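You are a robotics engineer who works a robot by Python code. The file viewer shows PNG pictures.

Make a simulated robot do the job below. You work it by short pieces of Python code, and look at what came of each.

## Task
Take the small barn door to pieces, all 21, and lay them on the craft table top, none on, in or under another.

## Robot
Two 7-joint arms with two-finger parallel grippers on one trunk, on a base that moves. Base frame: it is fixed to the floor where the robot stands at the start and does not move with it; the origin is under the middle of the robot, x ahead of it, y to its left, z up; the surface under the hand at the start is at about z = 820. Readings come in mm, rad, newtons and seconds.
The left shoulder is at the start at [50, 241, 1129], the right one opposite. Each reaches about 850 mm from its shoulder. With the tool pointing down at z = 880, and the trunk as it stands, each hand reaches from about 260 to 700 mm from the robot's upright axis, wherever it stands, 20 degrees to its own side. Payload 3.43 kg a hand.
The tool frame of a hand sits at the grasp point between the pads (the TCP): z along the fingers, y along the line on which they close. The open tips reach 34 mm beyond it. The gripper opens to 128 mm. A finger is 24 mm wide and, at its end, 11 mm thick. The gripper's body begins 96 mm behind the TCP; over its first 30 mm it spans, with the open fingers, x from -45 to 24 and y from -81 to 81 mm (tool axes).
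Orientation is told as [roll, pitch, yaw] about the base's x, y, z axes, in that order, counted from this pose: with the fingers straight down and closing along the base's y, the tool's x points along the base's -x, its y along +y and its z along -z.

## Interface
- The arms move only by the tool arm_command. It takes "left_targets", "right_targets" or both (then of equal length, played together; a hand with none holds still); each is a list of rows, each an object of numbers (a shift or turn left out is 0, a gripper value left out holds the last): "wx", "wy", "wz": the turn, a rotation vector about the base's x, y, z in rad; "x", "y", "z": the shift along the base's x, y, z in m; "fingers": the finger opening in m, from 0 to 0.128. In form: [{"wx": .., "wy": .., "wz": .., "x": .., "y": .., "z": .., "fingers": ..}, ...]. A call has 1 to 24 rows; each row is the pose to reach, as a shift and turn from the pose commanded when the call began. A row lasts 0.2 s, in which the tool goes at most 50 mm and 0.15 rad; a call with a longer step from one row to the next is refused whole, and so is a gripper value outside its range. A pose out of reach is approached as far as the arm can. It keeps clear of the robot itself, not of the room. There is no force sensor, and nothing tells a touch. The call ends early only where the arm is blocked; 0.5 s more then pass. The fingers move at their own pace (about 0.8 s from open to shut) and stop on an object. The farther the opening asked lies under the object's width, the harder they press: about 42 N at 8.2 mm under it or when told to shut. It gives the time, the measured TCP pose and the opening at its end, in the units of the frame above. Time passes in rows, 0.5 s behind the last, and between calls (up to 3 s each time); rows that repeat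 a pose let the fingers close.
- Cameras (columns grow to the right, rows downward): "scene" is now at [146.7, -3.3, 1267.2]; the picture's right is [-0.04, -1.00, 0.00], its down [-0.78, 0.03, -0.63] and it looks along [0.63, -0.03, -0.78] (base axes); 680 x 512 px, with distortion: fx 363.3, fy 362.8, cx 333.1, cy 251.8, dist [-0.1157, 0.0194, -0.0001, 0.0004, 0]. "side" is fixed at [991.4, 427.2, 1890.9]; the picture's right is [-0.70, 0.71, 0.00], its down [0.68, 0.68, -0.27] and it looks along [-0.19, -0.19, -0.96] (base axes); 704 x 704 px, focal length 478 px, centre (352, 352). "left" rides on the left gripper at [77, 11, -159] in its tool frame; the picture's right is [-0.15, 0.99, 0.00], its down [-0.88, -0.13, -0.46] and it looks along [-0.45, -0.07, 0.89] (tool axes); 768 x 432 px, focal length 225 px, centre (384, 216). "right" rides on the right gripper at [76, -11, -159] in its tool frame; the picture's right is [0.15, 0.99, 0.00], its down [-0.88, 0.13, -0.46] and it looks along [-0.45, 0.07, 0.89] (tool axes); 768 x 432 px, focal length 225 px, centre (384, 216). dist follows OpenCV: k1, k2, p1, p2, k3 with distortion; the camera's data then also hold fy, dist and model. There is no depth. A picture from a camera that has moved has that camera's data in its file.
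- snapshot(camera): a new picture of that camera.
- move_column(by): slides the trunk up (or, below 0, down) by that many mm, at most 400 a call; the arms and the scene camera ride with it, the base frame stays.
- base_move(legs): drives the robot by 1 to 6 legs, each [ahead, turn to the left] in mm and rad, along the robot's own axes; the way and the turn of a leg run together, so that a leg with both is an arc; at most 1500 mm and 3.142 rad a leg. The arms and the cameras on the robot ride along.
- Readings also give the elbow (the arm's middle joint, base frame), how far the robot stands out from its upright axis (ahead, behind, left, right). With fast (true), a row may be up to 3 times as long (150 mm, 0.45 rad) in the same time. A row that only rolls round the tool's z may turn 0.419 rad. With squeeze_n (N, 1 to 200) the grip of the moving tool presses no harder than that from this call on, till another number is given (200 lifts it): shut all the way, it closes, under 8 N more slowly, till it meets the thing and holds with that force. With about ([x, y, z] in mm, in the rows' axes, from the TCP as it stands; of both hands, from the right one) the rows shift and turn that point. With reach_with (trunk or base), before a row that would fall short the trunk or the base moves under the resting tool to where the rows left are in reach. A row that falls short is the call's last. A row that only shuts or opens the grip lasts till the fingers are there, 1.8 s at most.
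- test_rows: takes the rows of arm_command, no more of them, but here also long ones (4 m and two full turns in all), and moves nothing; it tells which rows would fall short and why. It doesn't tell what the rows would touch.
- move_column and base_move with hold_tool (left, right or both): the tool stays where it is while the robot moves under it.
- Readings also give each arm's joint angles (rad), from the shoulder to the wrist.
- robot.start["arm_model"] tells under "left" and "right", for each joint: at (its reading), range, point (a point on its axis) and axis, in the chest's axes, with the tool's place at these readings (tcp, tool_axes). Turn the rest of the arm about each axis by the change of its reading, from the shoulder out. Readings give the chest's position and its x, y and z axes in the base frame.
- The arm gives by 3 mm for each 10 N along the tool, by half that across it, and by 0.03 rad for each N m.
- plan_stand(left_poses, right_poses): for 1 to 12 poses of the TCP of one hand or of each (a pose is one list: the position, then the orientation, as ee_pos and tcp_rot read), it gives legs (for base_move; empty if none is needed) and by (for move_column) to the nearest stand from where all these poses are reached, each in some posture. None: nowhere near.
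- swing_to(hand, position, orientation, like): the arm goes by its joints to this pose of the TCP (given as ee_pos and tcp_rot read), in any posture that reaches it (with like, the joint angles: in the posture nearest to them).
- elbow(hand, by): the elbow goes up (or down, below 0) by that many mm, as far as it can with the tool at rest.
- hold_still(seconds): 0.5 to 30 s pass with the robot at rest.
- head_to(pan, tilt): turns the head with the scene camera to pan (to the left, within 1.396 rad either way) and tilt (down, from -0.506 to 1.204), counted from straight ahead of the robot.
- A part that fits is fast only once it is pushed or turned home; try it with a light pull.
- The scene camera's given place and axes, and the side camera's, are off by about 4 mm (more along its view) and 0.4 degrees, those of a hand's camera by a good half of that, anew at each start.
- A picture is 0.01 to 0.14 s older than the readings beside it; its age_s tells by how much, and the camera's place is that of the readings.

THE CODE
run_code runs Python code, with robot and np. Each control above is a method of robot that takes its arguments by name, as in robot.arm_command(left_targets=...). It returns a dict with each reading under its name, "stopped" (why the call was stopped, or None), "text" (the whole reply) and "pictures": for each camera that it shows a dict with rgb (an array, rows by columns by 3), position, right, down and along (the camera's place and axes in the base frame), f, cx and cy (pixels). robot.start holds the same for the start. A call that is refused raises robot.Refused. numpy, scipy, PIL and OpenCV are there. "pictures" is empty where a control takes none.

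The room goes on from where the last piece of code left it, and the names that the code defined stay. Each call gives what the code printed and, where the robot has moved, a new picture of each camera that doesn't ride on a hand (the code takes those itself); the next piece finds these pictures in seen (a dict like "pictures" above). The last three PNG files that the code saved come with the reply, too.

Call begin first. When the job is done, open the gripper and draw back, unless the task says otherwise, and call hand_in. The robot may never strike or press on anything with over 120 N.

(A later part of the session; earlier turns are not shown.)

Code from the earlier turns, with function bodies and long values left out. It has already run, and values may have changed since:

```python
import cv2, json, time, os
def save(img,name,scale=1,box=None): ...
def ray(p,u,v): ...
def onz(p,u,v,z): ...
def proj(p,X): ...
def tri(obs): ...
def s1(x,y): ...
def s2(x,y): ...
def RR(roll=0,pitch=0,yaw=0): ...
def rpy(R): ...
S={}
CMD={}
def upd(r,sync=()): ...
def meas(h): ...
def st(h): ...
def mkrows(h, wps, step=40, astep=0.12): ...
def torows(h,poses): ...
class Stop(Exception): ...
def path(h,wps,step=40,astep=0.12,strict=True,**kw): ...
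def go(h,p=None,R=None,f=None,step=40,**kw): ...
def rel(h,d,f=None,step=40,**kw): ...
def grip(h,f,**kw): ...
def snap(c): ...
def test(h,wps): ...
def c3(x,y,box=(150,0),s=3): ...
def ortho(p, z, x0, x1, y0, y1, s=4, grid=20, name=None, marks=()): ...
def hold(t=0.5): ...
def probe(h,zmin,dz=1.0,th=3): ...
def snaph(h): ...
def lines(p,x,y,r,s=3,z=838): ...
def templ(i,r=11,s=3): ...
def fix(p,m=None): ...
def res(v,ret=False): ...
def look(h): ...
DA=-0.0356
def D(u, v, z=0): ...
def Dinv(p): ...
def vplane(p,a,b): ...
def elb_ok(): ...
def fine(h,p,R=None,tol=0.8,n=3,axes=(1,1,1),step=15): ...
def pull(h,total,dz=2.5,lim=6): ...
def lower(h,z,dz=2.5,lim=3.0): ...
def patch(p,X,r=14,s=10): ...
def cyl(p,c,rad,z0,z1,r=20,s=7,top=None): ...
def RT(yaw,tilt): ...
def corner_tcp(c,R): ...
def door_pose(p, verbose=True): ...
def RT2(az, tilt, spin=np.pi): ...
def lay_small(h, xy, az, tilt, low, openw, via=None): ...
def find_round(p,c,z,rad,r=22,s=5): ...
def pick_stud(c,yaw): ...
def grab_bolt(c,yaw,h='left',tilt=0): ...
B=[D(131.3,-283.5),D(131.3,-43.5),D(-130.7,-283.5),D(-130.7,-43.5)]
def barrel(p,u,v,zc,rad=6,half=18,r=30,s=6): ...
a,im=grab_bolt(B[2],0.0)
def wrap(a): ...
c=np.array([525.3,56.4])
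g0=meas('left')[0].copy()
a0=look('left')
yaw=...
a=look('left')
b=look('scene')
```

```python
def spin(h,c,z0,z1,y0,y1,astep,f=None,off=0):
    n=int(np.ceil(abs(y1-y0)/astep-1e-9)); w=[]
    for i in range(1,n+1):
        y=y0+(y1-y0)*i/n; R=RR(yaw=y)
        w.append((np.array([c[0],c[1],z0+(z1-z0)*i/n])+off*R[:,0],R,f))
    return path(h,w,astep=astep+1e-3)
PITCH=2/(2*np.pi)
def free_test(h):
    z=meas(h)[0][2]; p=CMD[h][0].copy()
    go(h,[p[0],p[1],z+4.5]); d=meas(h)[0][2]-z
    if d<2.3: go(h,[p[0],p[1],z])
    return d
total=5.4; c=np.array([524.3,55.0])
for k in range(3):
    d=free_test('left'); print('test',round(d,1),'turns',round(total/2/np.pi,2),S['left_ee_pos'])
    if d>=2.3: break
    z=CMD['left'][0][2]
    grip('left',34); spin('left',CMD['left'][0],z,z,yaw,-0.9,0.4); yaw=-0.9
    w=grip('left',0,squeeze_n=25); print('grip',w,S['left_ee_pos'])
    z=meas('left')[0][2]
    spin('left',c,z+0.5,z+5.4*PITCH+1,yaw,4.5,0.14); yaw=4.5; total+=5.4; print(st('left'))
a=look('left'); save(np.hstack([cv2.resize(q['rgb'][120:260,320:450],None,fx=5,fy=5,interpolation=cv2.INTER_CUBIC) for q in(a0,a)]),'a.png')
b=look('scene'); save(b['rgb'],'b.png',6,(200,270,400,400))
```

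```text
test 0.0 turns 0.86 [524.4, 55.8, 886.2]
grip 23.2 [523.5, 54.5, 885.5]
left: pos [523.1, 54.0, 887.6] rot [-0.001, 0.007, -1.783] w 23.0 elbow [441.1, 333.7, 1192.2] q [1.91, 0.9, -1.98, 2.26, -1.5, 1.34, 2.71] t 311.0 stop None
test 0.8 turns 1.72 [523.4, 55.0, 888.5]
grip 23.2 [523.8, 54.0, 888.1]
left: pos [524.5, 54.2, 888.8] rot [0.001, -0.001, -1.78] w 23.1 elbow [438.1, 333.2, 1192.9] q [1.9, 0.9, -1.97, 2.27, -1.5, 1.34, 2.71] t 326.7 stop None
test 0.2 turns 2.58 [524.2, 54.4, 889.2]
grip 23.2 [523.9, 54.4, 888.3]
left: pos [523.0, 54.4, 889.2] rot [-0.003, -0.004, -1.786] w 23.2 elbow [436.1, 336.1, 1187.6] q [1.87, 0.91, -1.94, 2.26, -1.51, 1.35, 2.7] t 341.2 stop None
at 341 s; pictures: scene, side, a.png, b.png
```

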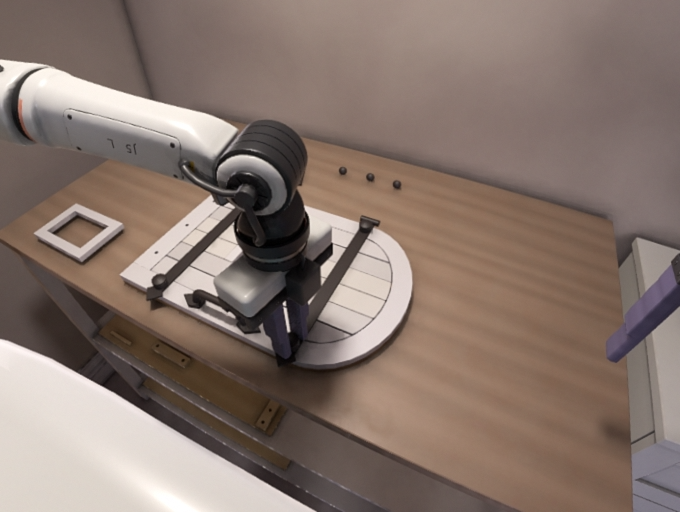

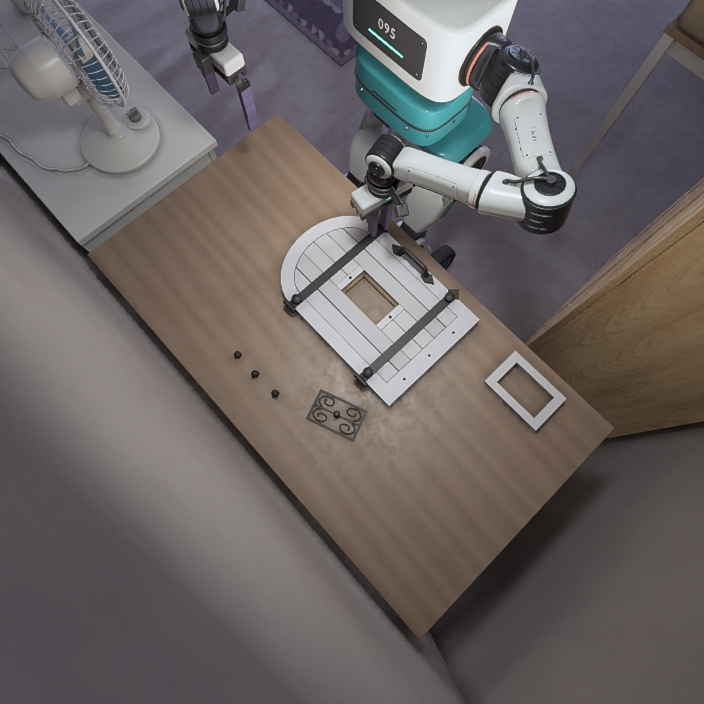

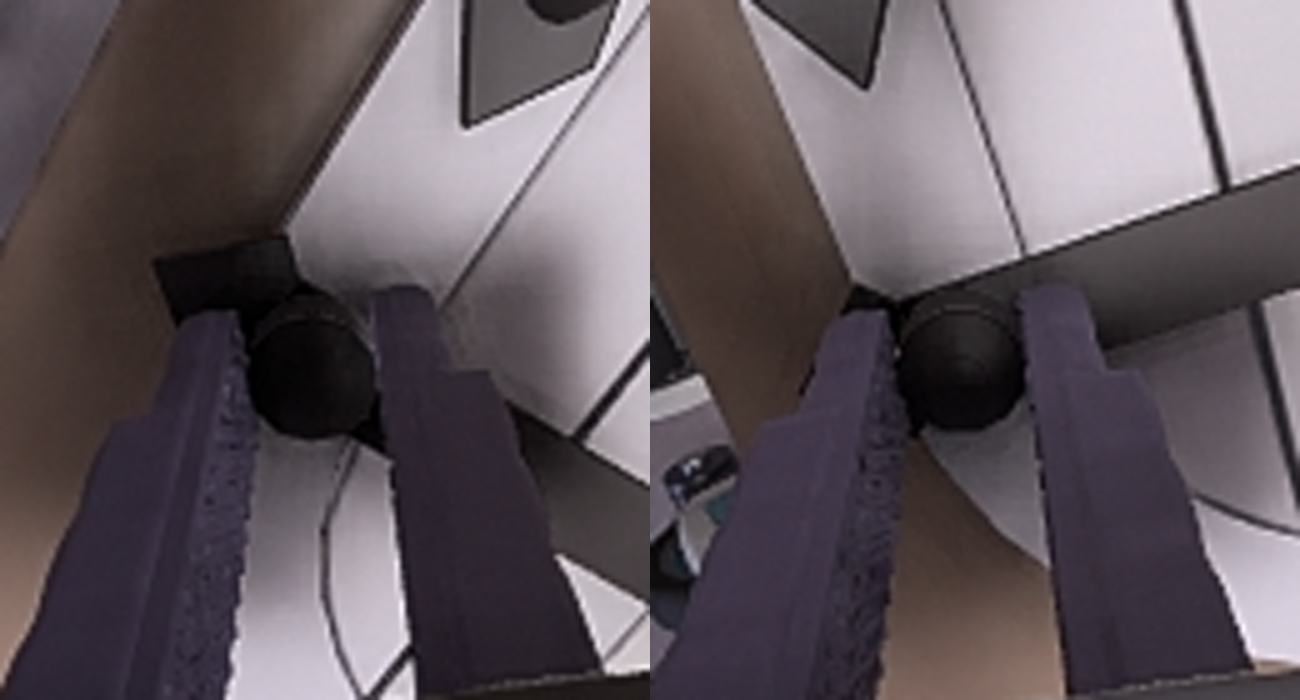

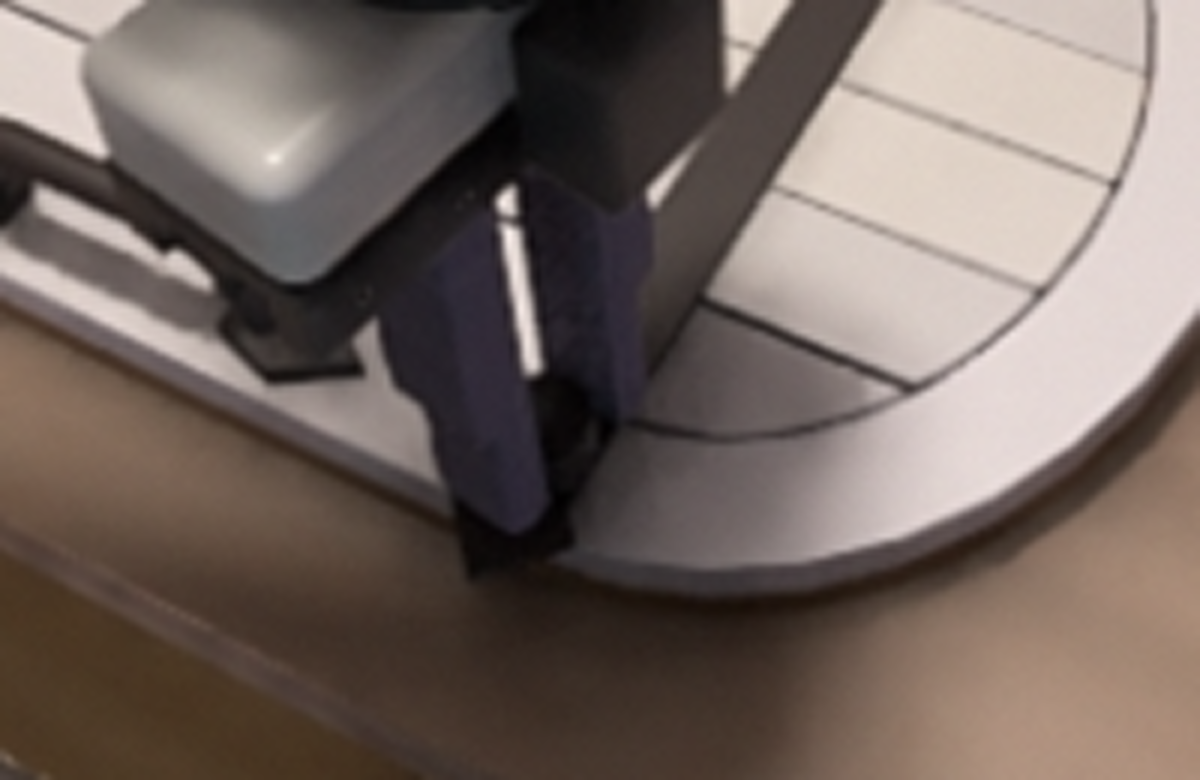

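```python
PITCH=1.5/(2*np.pi)
def unscrew(h,c,ylo,yhi,z0,n,openw=34):
    global yaw,total
    for k in range(n):
        d=free_test(h); print('test',round(d,1),'turns',round(total/2/np.pi,2),S[h+'_ee_pos'],S[h+'_gripper_width'])
        if d>=2.3: return True
        grip(h,openw); z=z0+total/2/np.pi*1.2; go(h,[c[0],c[1],z]); spin(h,c,z,z,yaw,ylo,0.4); yaw=ylo
        w=grip(h,0,squeeze_n=25)
        if not 21.5<w<24.5: raise Stop('grip %s'%w)
        z=meas(h)[0][2]
        spin(h,c,z+0.5,z+(yhi-ylo)*PITCH+1,yaw,yhi,0.14); yaw=yhi; total+=yhi-ylo; print('  rise',round(meas(h)[0][2]-z,1))
    return False
print(unscrew('left',c,-0.9,4.5,884.5,4))
a=look('left'); save(np.hstack([cv2.resize(q['rgb'][120:260,320:450],None,fx=5,fy=5,interpolation=cv2.INTER_CUBIC) for q in(a0,a)]),'a.png')
b=look('scene'); save(b['rgb'],'b.png',6,(200,270,400,400))
```

```text
test 0.1 turns 3.44 [523.0, 54.4, 889.3] 23.2
  rise 2.9
test 3.8 turns 4.3 [524.0, 54.3, 894.9] 22.9
True
at 357 s; pictures: scene, side, a.png, b.png
```

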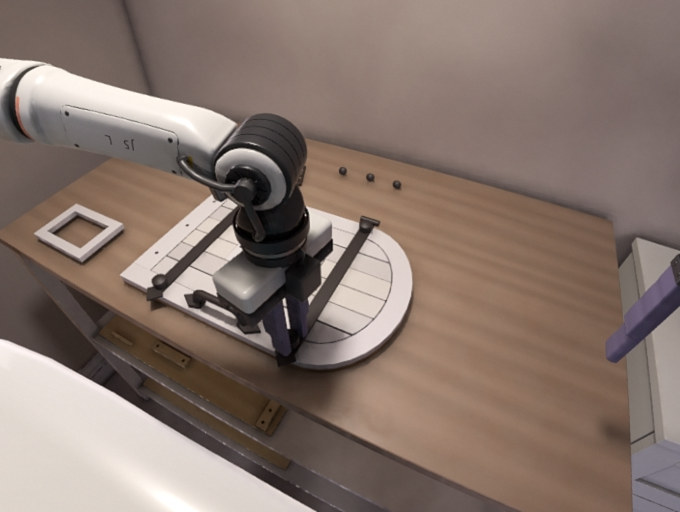

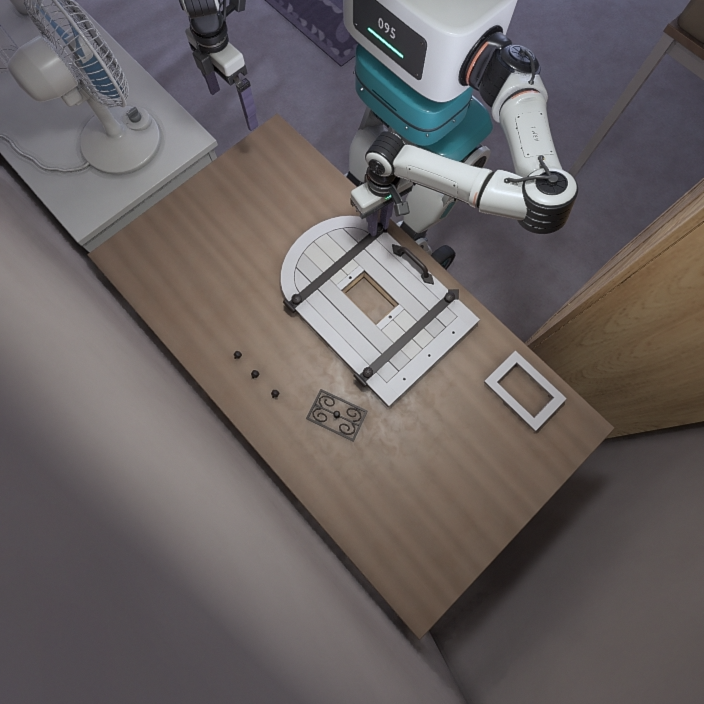

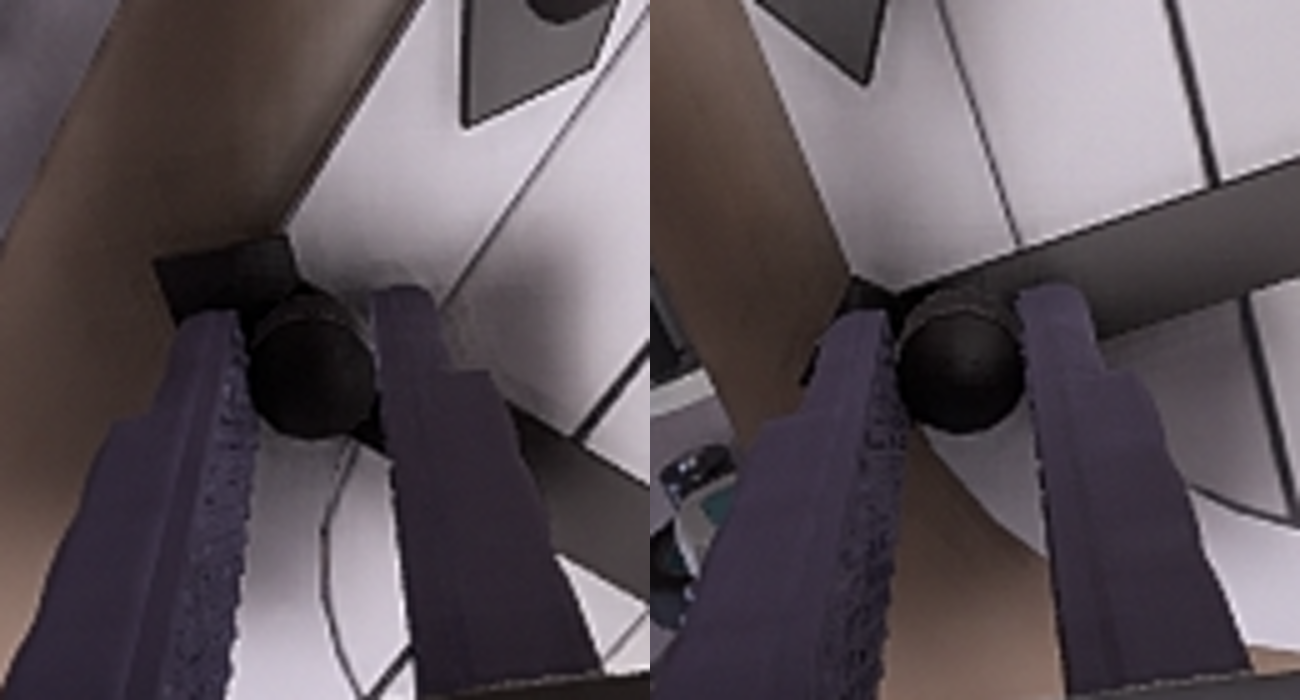

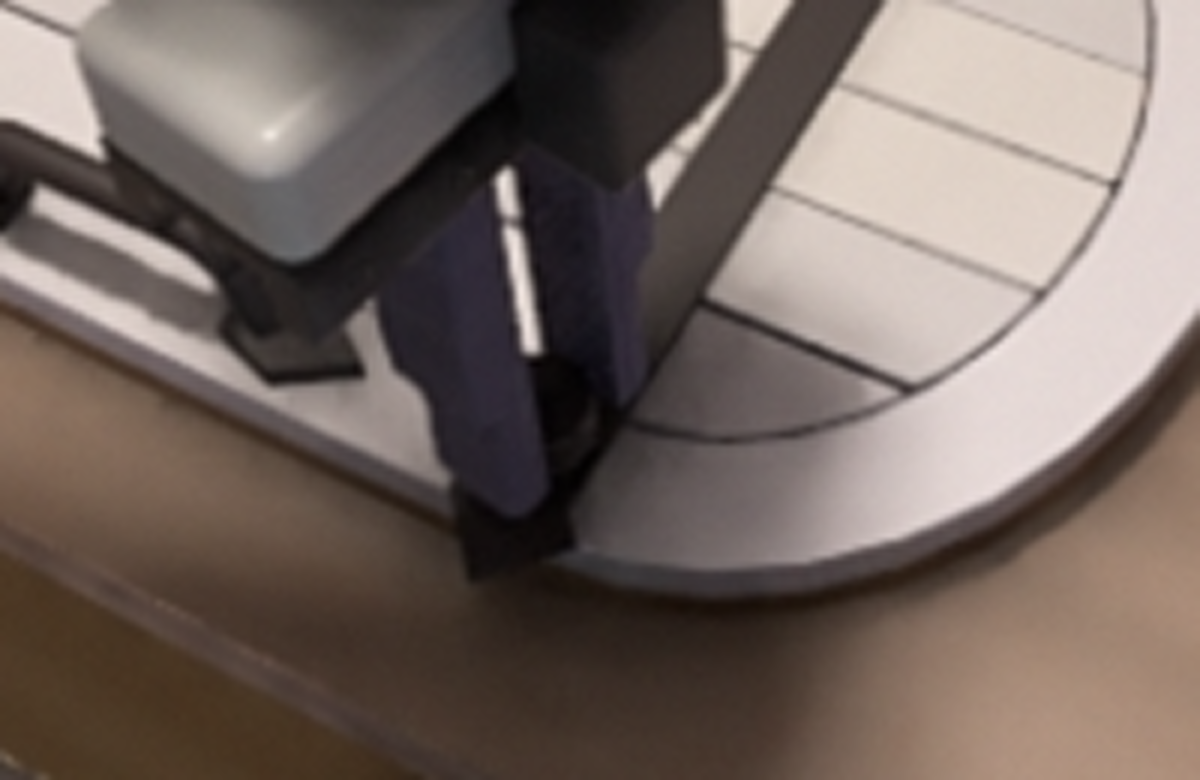

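```python
print(pull('left',14,3.5,lim=4)); rel('left',[0,0,40],step=14)
path('left',[((580,70,1060),RR(yaw=3.0),None),((620,60,1230),RR(yaw=1.6),None),((620,60,1230),RR(yaw=0.45),None)]); hold(); print(st('left'))
upd(robot.head_to(pan=0.5,tilt=0.35))
b=look('scene'); uv=proj(b,meas('left')[0]-[0,0,34])[0]; u,w=uv.astype(int)
save(np.clip(255*(b['rgb']/255.)**0.6,0,255).astype(np.uint8),'b.png',10,(u-50,w-40,u+50,w+40)); print(np.linalg.norm(b['position']-meas('left')[0])/363, b['position'])
upd(robot.head_to(pan=0.45,tilt=0.8));
```

```text
[(4.2, 4.8, 22.9), (7.7, 8.8, 22.9), (11.2, 11.2, 22.9), (14.7, 14.2, 22.9)]
left: pos [618.8, 58.1, 1228.1] rot [-0.002, 0.002, 0.455] w 22.9 elbow [412.5, 245.8, 1352.7] q [2.49, 0.54, -1.93, 1.31, -0.86, 1.92, -1.9] t 367.9 stop None
0.9509678005771237 [ 323.9  -93.1 1324.9]
at 371 s; pictures: scene, side, b.png
```

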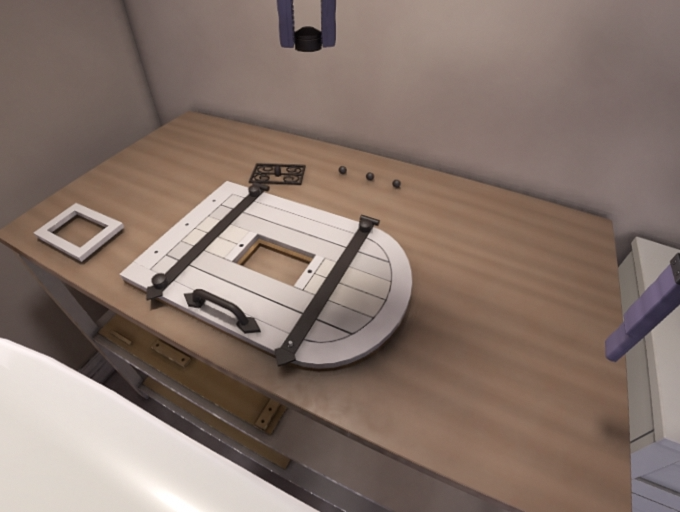

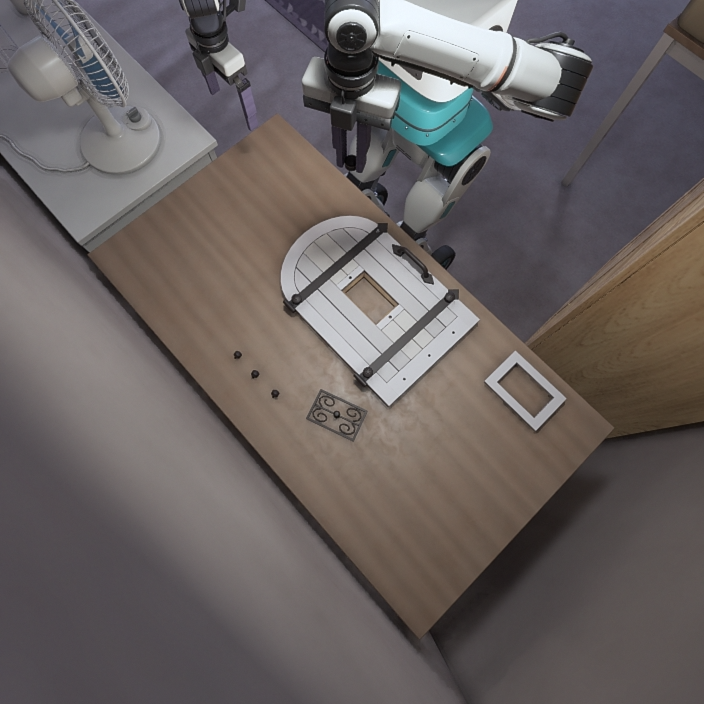

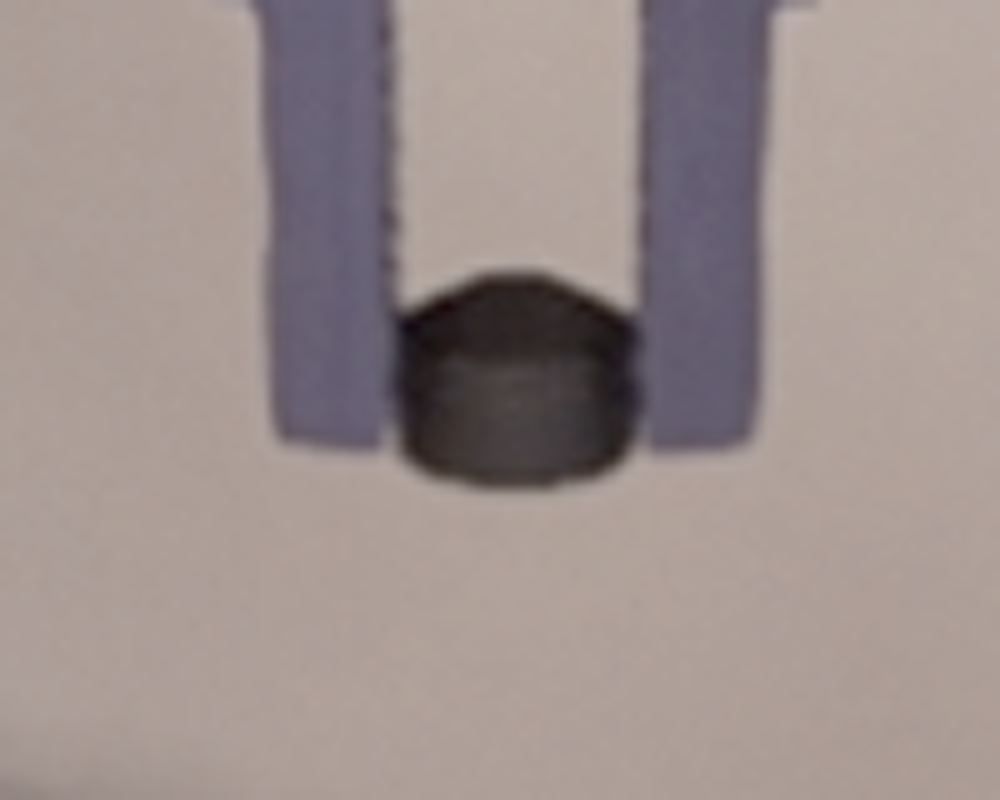

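```python
def stand_nut(xy,zexp=856,yaw=1.2):
    R=RR(yaw=yaw); t=test('left',[((680,400,960),R),((*xy,925),R),((*xy,853),R)])
    if 'short' in t: raise Stop(t)
    path('left',[((680,250,980),R,None),((690,400,950),R,None),((*xy,920),R,None)]); go('left',[*xy,868],step=20)
    print(lower('left',853.5,dz=2,lim=2.6),st('left'),elb_ok())
    grip('left',42); rel('left',[-5,-5,65],step=20); a=look('left'); save(a['rgb'],'a.png',3,(200,50,600,280))
    go('left',[690,380,960])
stand_nut((665,520))
```

```text
[(866.0, 866.1), (864.0, 864.2), (862.0, 861.9), (860.0, 859.7), (858.0, 856.4), (856.0, 856.3), (854.0, 856.2), (852.0, 856.2)] left: pos [663.1, 519.5, 856.2] rot [-0.001, 0.0, 1.2] w 22.9 elbow [414.4, 363.6, 1141.9] q [1.65, 1.05, -2.06, 0.56, -1.19, 1.38, -2.44] t 379.2 stop None 149
at 383 s; pictures: scene, side, a.png
```

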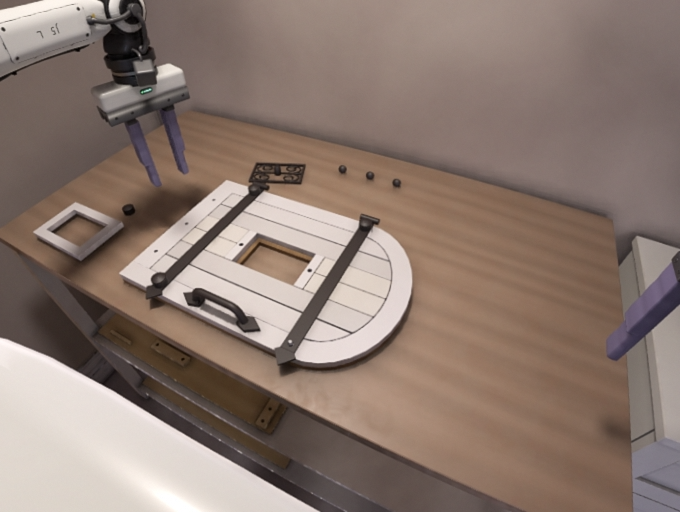

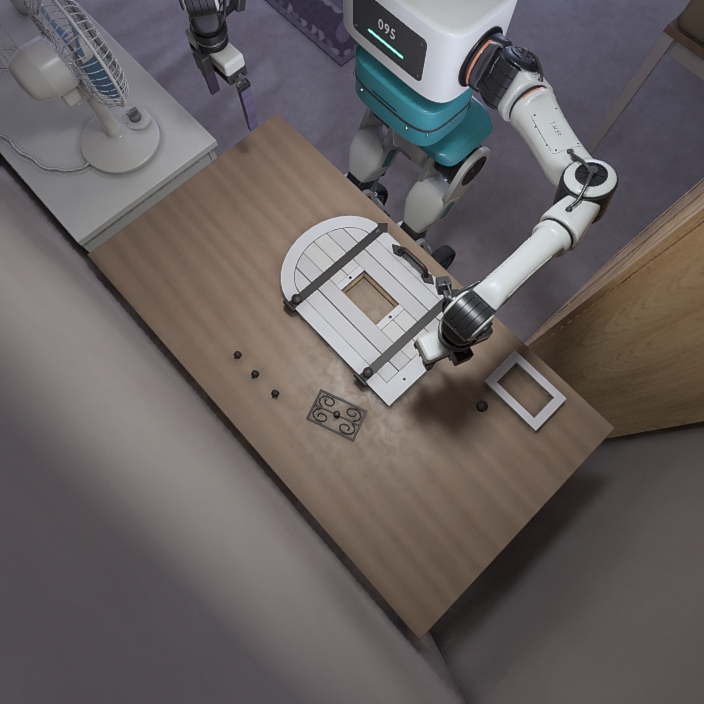

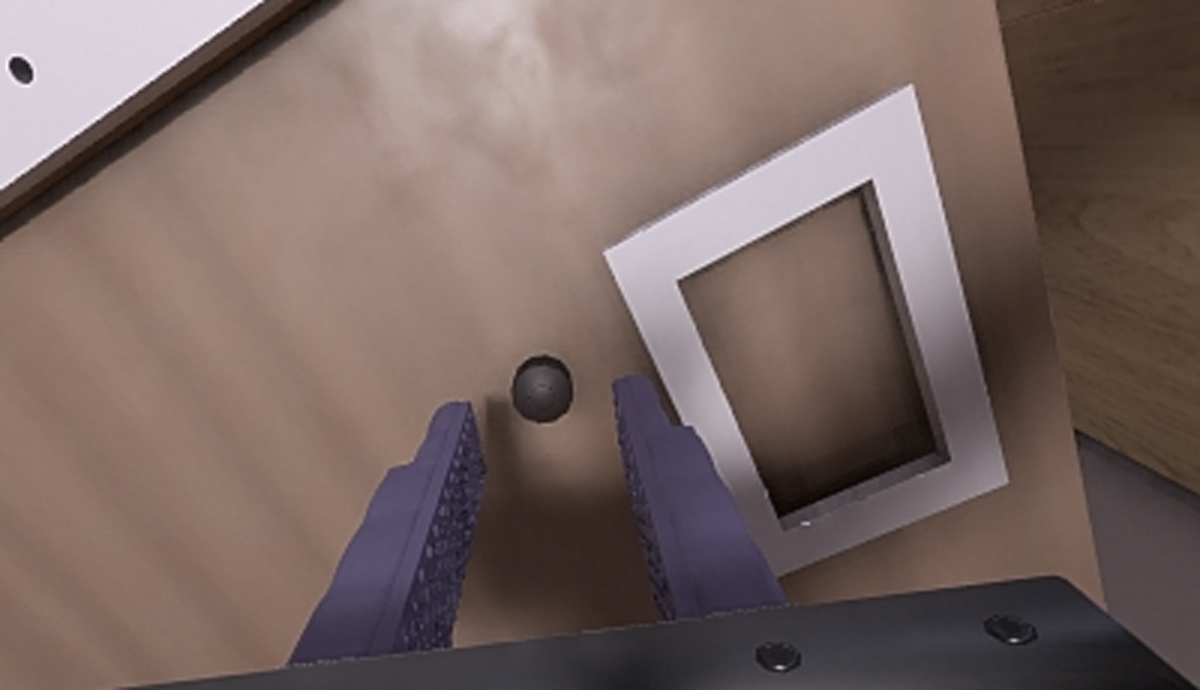

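```python
go('left',[600,280,960],RR(yaw=0.3))
a,im=grab_bolt(B[3]+[1.5,0,0],0.3); save(im,'a.png',2); print(B[3])
ortho(a,860,490,570,250,350,8,name='b.png',marks=[B[3]+[1.5,0,0]]);
```

```text
left: pos [531.1, 295.1, 932.8] rot [0.002, -0.003, 0.301] w 49.8 elbow [256.8, 418.8, 1135.2] q [2.12, 1.59, -2.01, 2.05, -1.53, 1.67, -2.35] t 386.2 stop None 36
[532.  296.3   0. ]
at 386 s; pictures: scene, side, a.png, b.png
```

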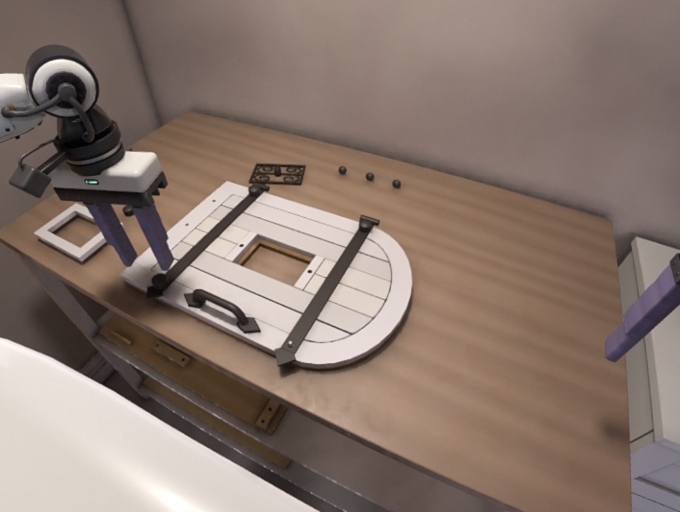

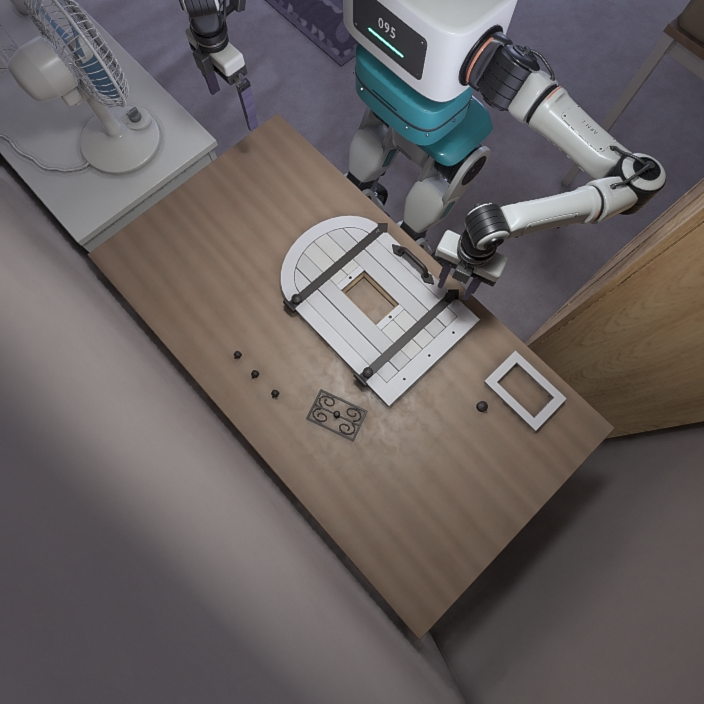

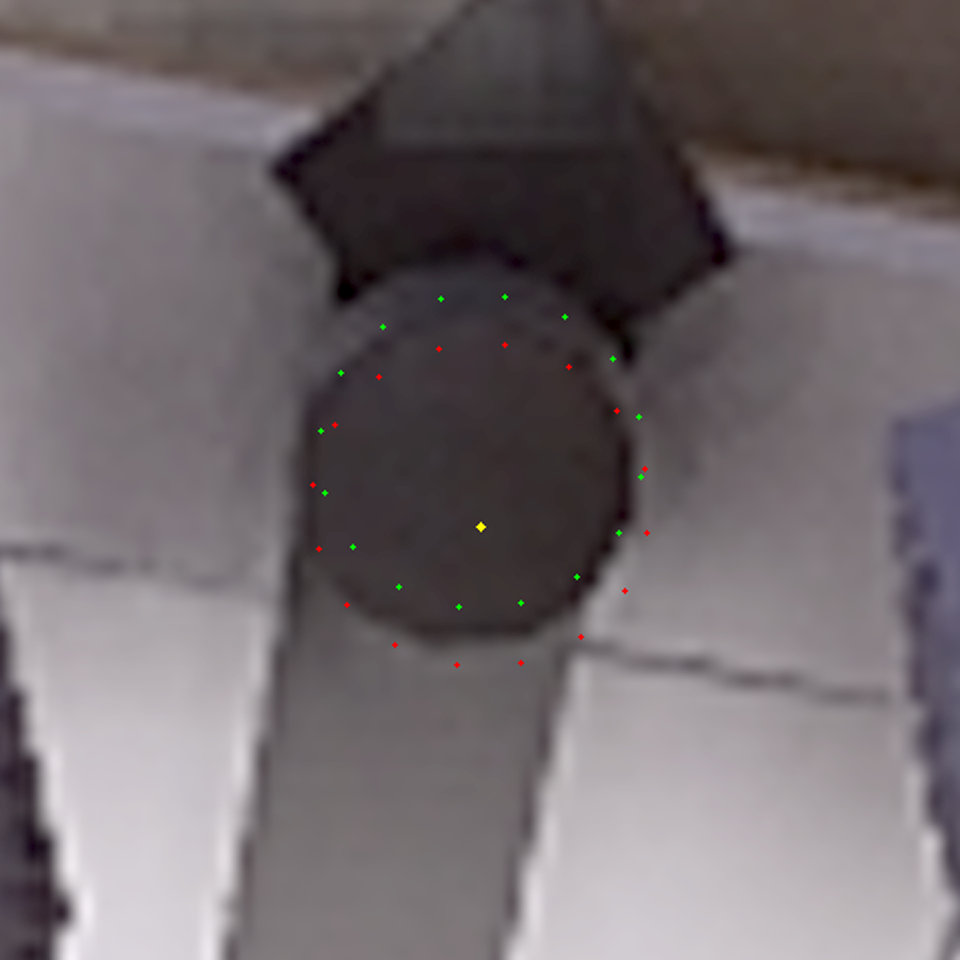

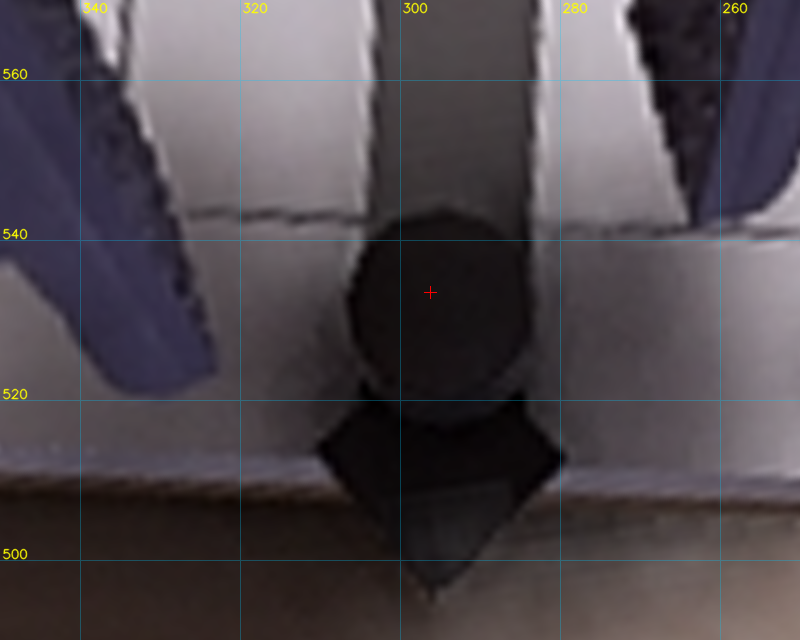

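```python
c=np.array([532,295.2]); yaw=-0.1; total=0
go('left',[*c,925],RR(yaw=yaw),42); fine('left',[*c,903],step=12,axes=(1,1,0)); go('left',CMD['left'][0]*[1,1,0]+[0,0,890],step=8); print(lower('left',884.5,dz=2.5,lim=2.5))
print(grip('left',0,squeeze_n=25),st('left'),elb_ok())
z=meas('left')[0][2]; spin('left',c,z,z+2,yaw,5.3,0.14); yaw=5.3; total=5.4; print(st('left'))
ok=unscrew('left',c,-0.1,5.3,884.5,7); print(ok)
a=look('left'); save(a['rgb'],'a.png',4,(250,100,520,280))
```

```text
[(887.5, 888.0), (885.0, 884.9)]
23.2 left: pos [531.3, 294.3, 884.6] rot [0.0, -0.002, -0.099] w 23.2 elbow [258.2, 417.1, 1132.7] q [1.99, 1.59, -2.04, 2.05, -1.6, 1.53, -2.75] t 392.4 stop None 38
left: pos [531.6, 295.2, 886.1] rot [0.003, 0.003, -0.981] w 23.1 elbow [257.2, 417.7, 1137.5] q [1.62, 1.59, -1.68, 2.05, -1.6, 1.52, 2.66] t 400.9 stop None
test -0.2 turns 0.86 [530.2, 293.3, 885.9] 23.2
  rise 1.3
test 0.0 turns 1.72 [530.4, 292.3, 886.3] 22.6
  rise 1.5
test 0.0 turns 2.58 [530.1, 294.2, 887.0] 22.8
  rise 0.5
test 0.1 turns 3.44 [531.3, 294.3, 887.8] 23.3
  rise 2.3
test 4.8 turns 4.3 [530.5, 294.0, 896.0] 23.1
True
at 462 s; pictures: scene, side, a.png
```

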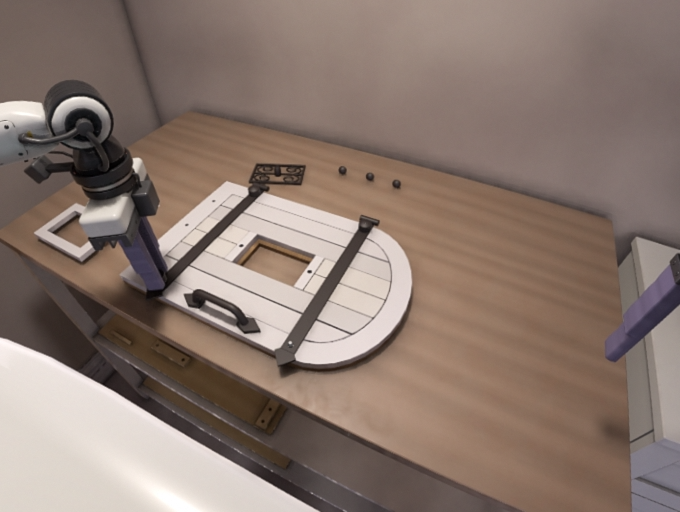

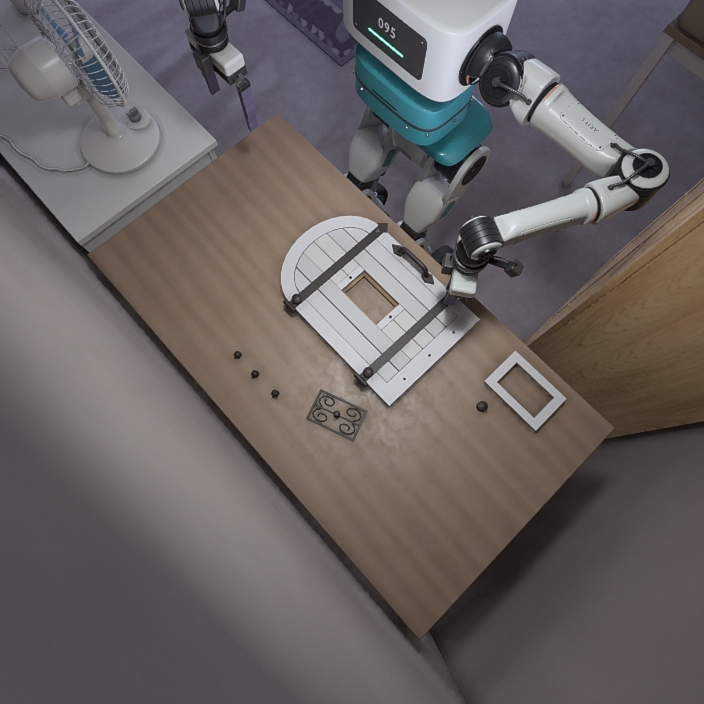

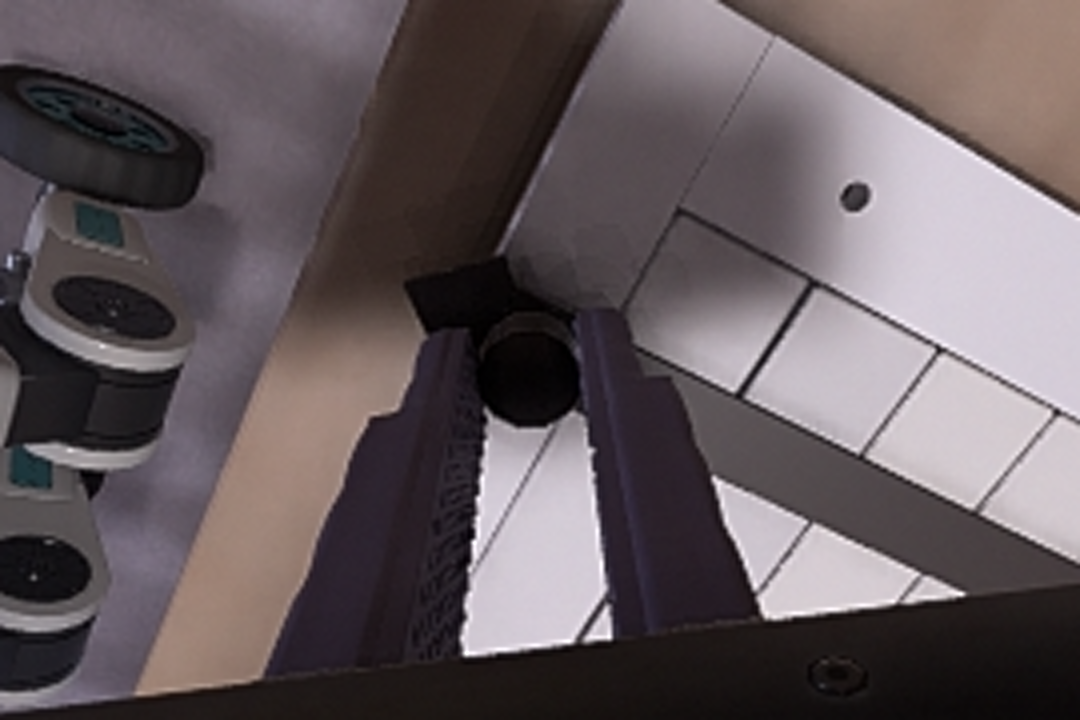

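```python
print(pull('left',10,3.5,lim=4)); rel('left',[0,0,50],step=16)
path('left',[((580,280,970),RR(yaw=3.5),None),((640,260,980),RR(yaw=1.8),None)])
stand_nut((712,478))
a,im=grab_bolt(B[1],0.3); save(im,'b.png',2); print(B[1])
ortho(a,860,750,840,240,340,8,name='c.png',marks=[B[1]]);
```

```text
[(3.2, 2.3, 23.1), (6.7, 6.3, 23.1), (10.2, 10.2, 23.1)]
[(866.0, 866.1), (864.0, 865.2), (862.0, 862.6), (860.0, 861.0), (858.0, 858.6), (856.0, 858.4), (854.0, 858.4)] left: pos [710.6, 474.9, 858.4] rot [0.0, 0.0, 1.203] w 23.1 elbow [447.5, 333.7, 1100.0] q [1.39, 0.9, -1.22, 0.45, -1.81, 1.56, -2.37] t 479.3 stop None 193
left: pos [793.0, 284.5, 934.9] rot [-0.003, -0.001, 0.301] w 50.1 elbow [494.3, 277.9, 1126.3] q [1.53, 0.67, -1.26, 0.7, -1.81, 1.73, -2.8] t 484.8 stop None 266
[793.9 287.    0. ]
at 485 s; pictures: scene, side, a.png, b.png, c.png
```

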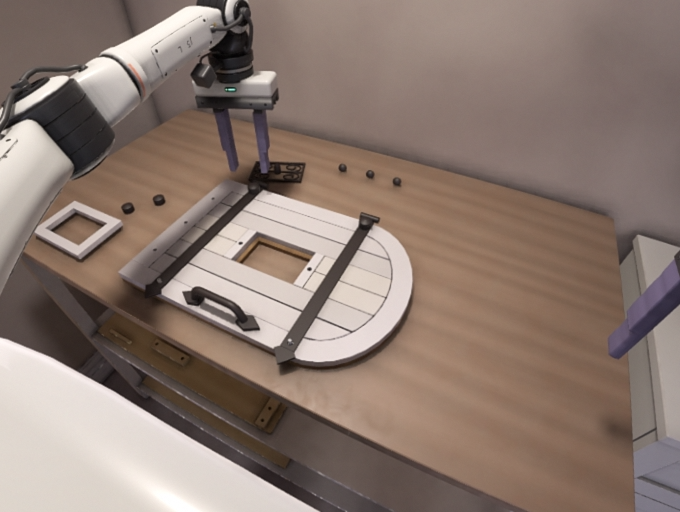

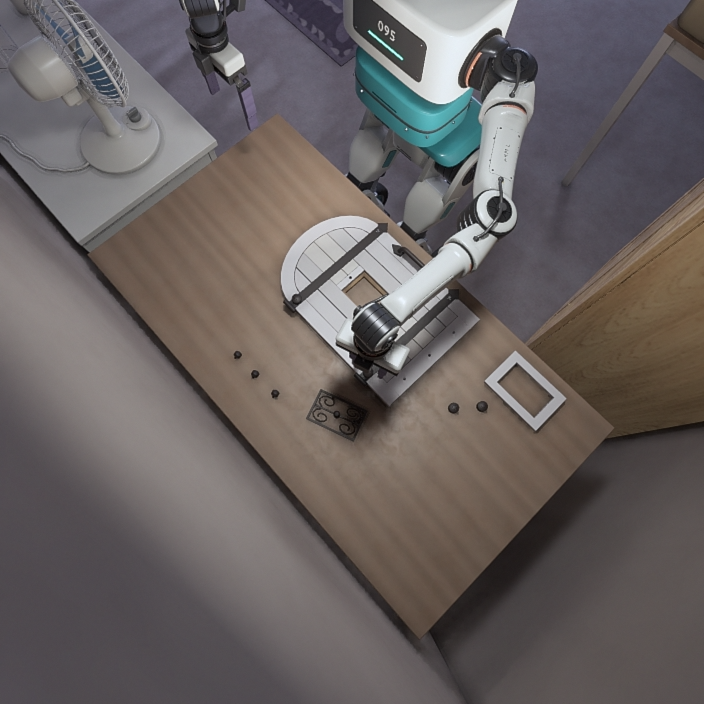

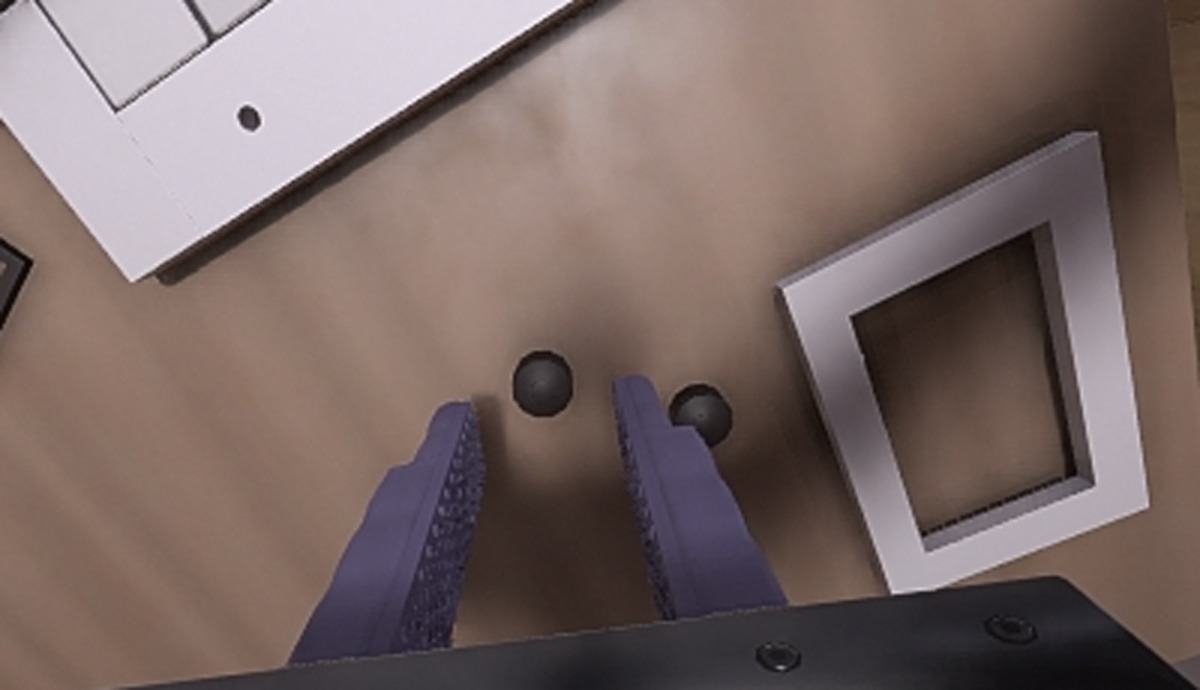

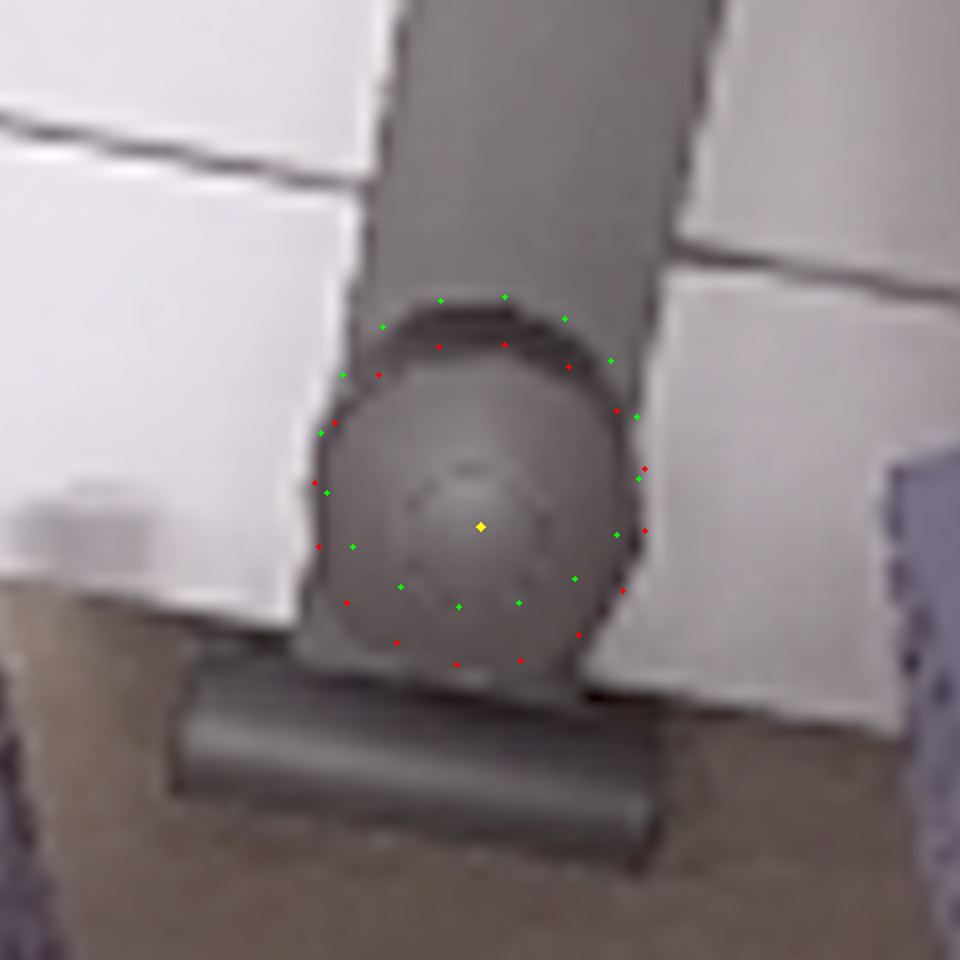

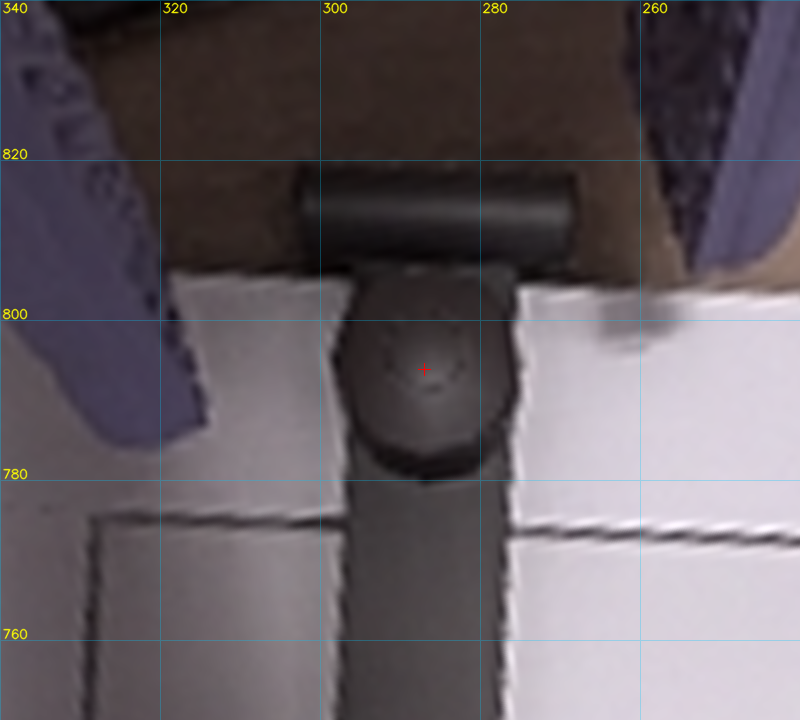

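```python
def strokes(h,c,yc,off,n,ztip0=853.0,amp=0.40,corr=None,verbose=True):
    global total,yaw
    corr=np.zeros(2) if corr is None else corr
    for k in range(n):
        z=ztip0+34+total/2/np.pi*1.2
        am=amp if z-34<854.5 else amp+0.05
        if abs(yaw-(yc-am))>1e-6: spin(h,c+corr,CMD[h][0][2],z,yaw,yc-am,0.14,off=off); yaw=yc-am
        e=(np.r_[c,0]+off*RR(yaw=yaw)[:,0]-meas(h)[0])[:2]; corr=np.clip(corr+0.5*e,-3,3)
        w=grip(h,0,squeeze_n=25); p0=meas(h)[0]
        if not 21.5<w<24.5: raise Stop('grip %s'%w)
        spin(h,c+corr,z,z+0.5,yaw,yc+am,0.14,off=off); yaw=yc+am; total+=2*am
        lag=wrap(yaw-S[h+'_tcp_rot'][2]); w2=S[h+'_gripper_width']
        ctr=meas(h)[0]-off*meas(h)[1][:,0]
        if verbose: print(k,'e',e,'w',w,w2,'lag %.3f'%lag,'ctr',ctr,'turns %.2f'%(total/2/np.pi))
        grip(h,30)
        if abs(lag)>0.025: raise Stop('lag')
    return corr
c=np.array([794.5,286.6]); yc=np.pi+DA; off=-6; total=0; yaw=yc-0.4
R=RR(yaw=yaw); p=np.r_[c,0]+off*R[:,0]
path('left',[(p+[0,0,935],RR(yaw=1.5),34),(p+[0,0,925],R,34)]); fine('left',p+[0,0,903],step=12,axes=(1,1,0))
corr=(CMD['left'][0]-p)[:2]; go('left',CMD['left'][0]*[1,1,0]+[0,0,892],step=8); print(lower('left',887,dz=2.5,lim=2.5),corr)
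a0=look('left')
corr=strokes('left',c,yc,off,2,corr=corr)
a=look('left'); save(np.hstack([cv2.resize(q['rgb'][120:260,320:450],None,fx=5,fy=5,interpolation=cv2.INTER_CUBIC) for q in(a0,a)]),'a.png')
```

```text
[(889.5, 890.4), (887.0, 887.4)] [0.1 2.2]
0 e [0.9 0.3] w 23.1 23.2 lag 0.001 ctr [793.8 286.1 886.4] turns 0.13
1 e [ 0.8 -1.4] w 23.1 23.0 lag -0.001 ctr [793.  286.4 888.9] turns 0.25
at 502 s; pictures: scene, side, a.png
```

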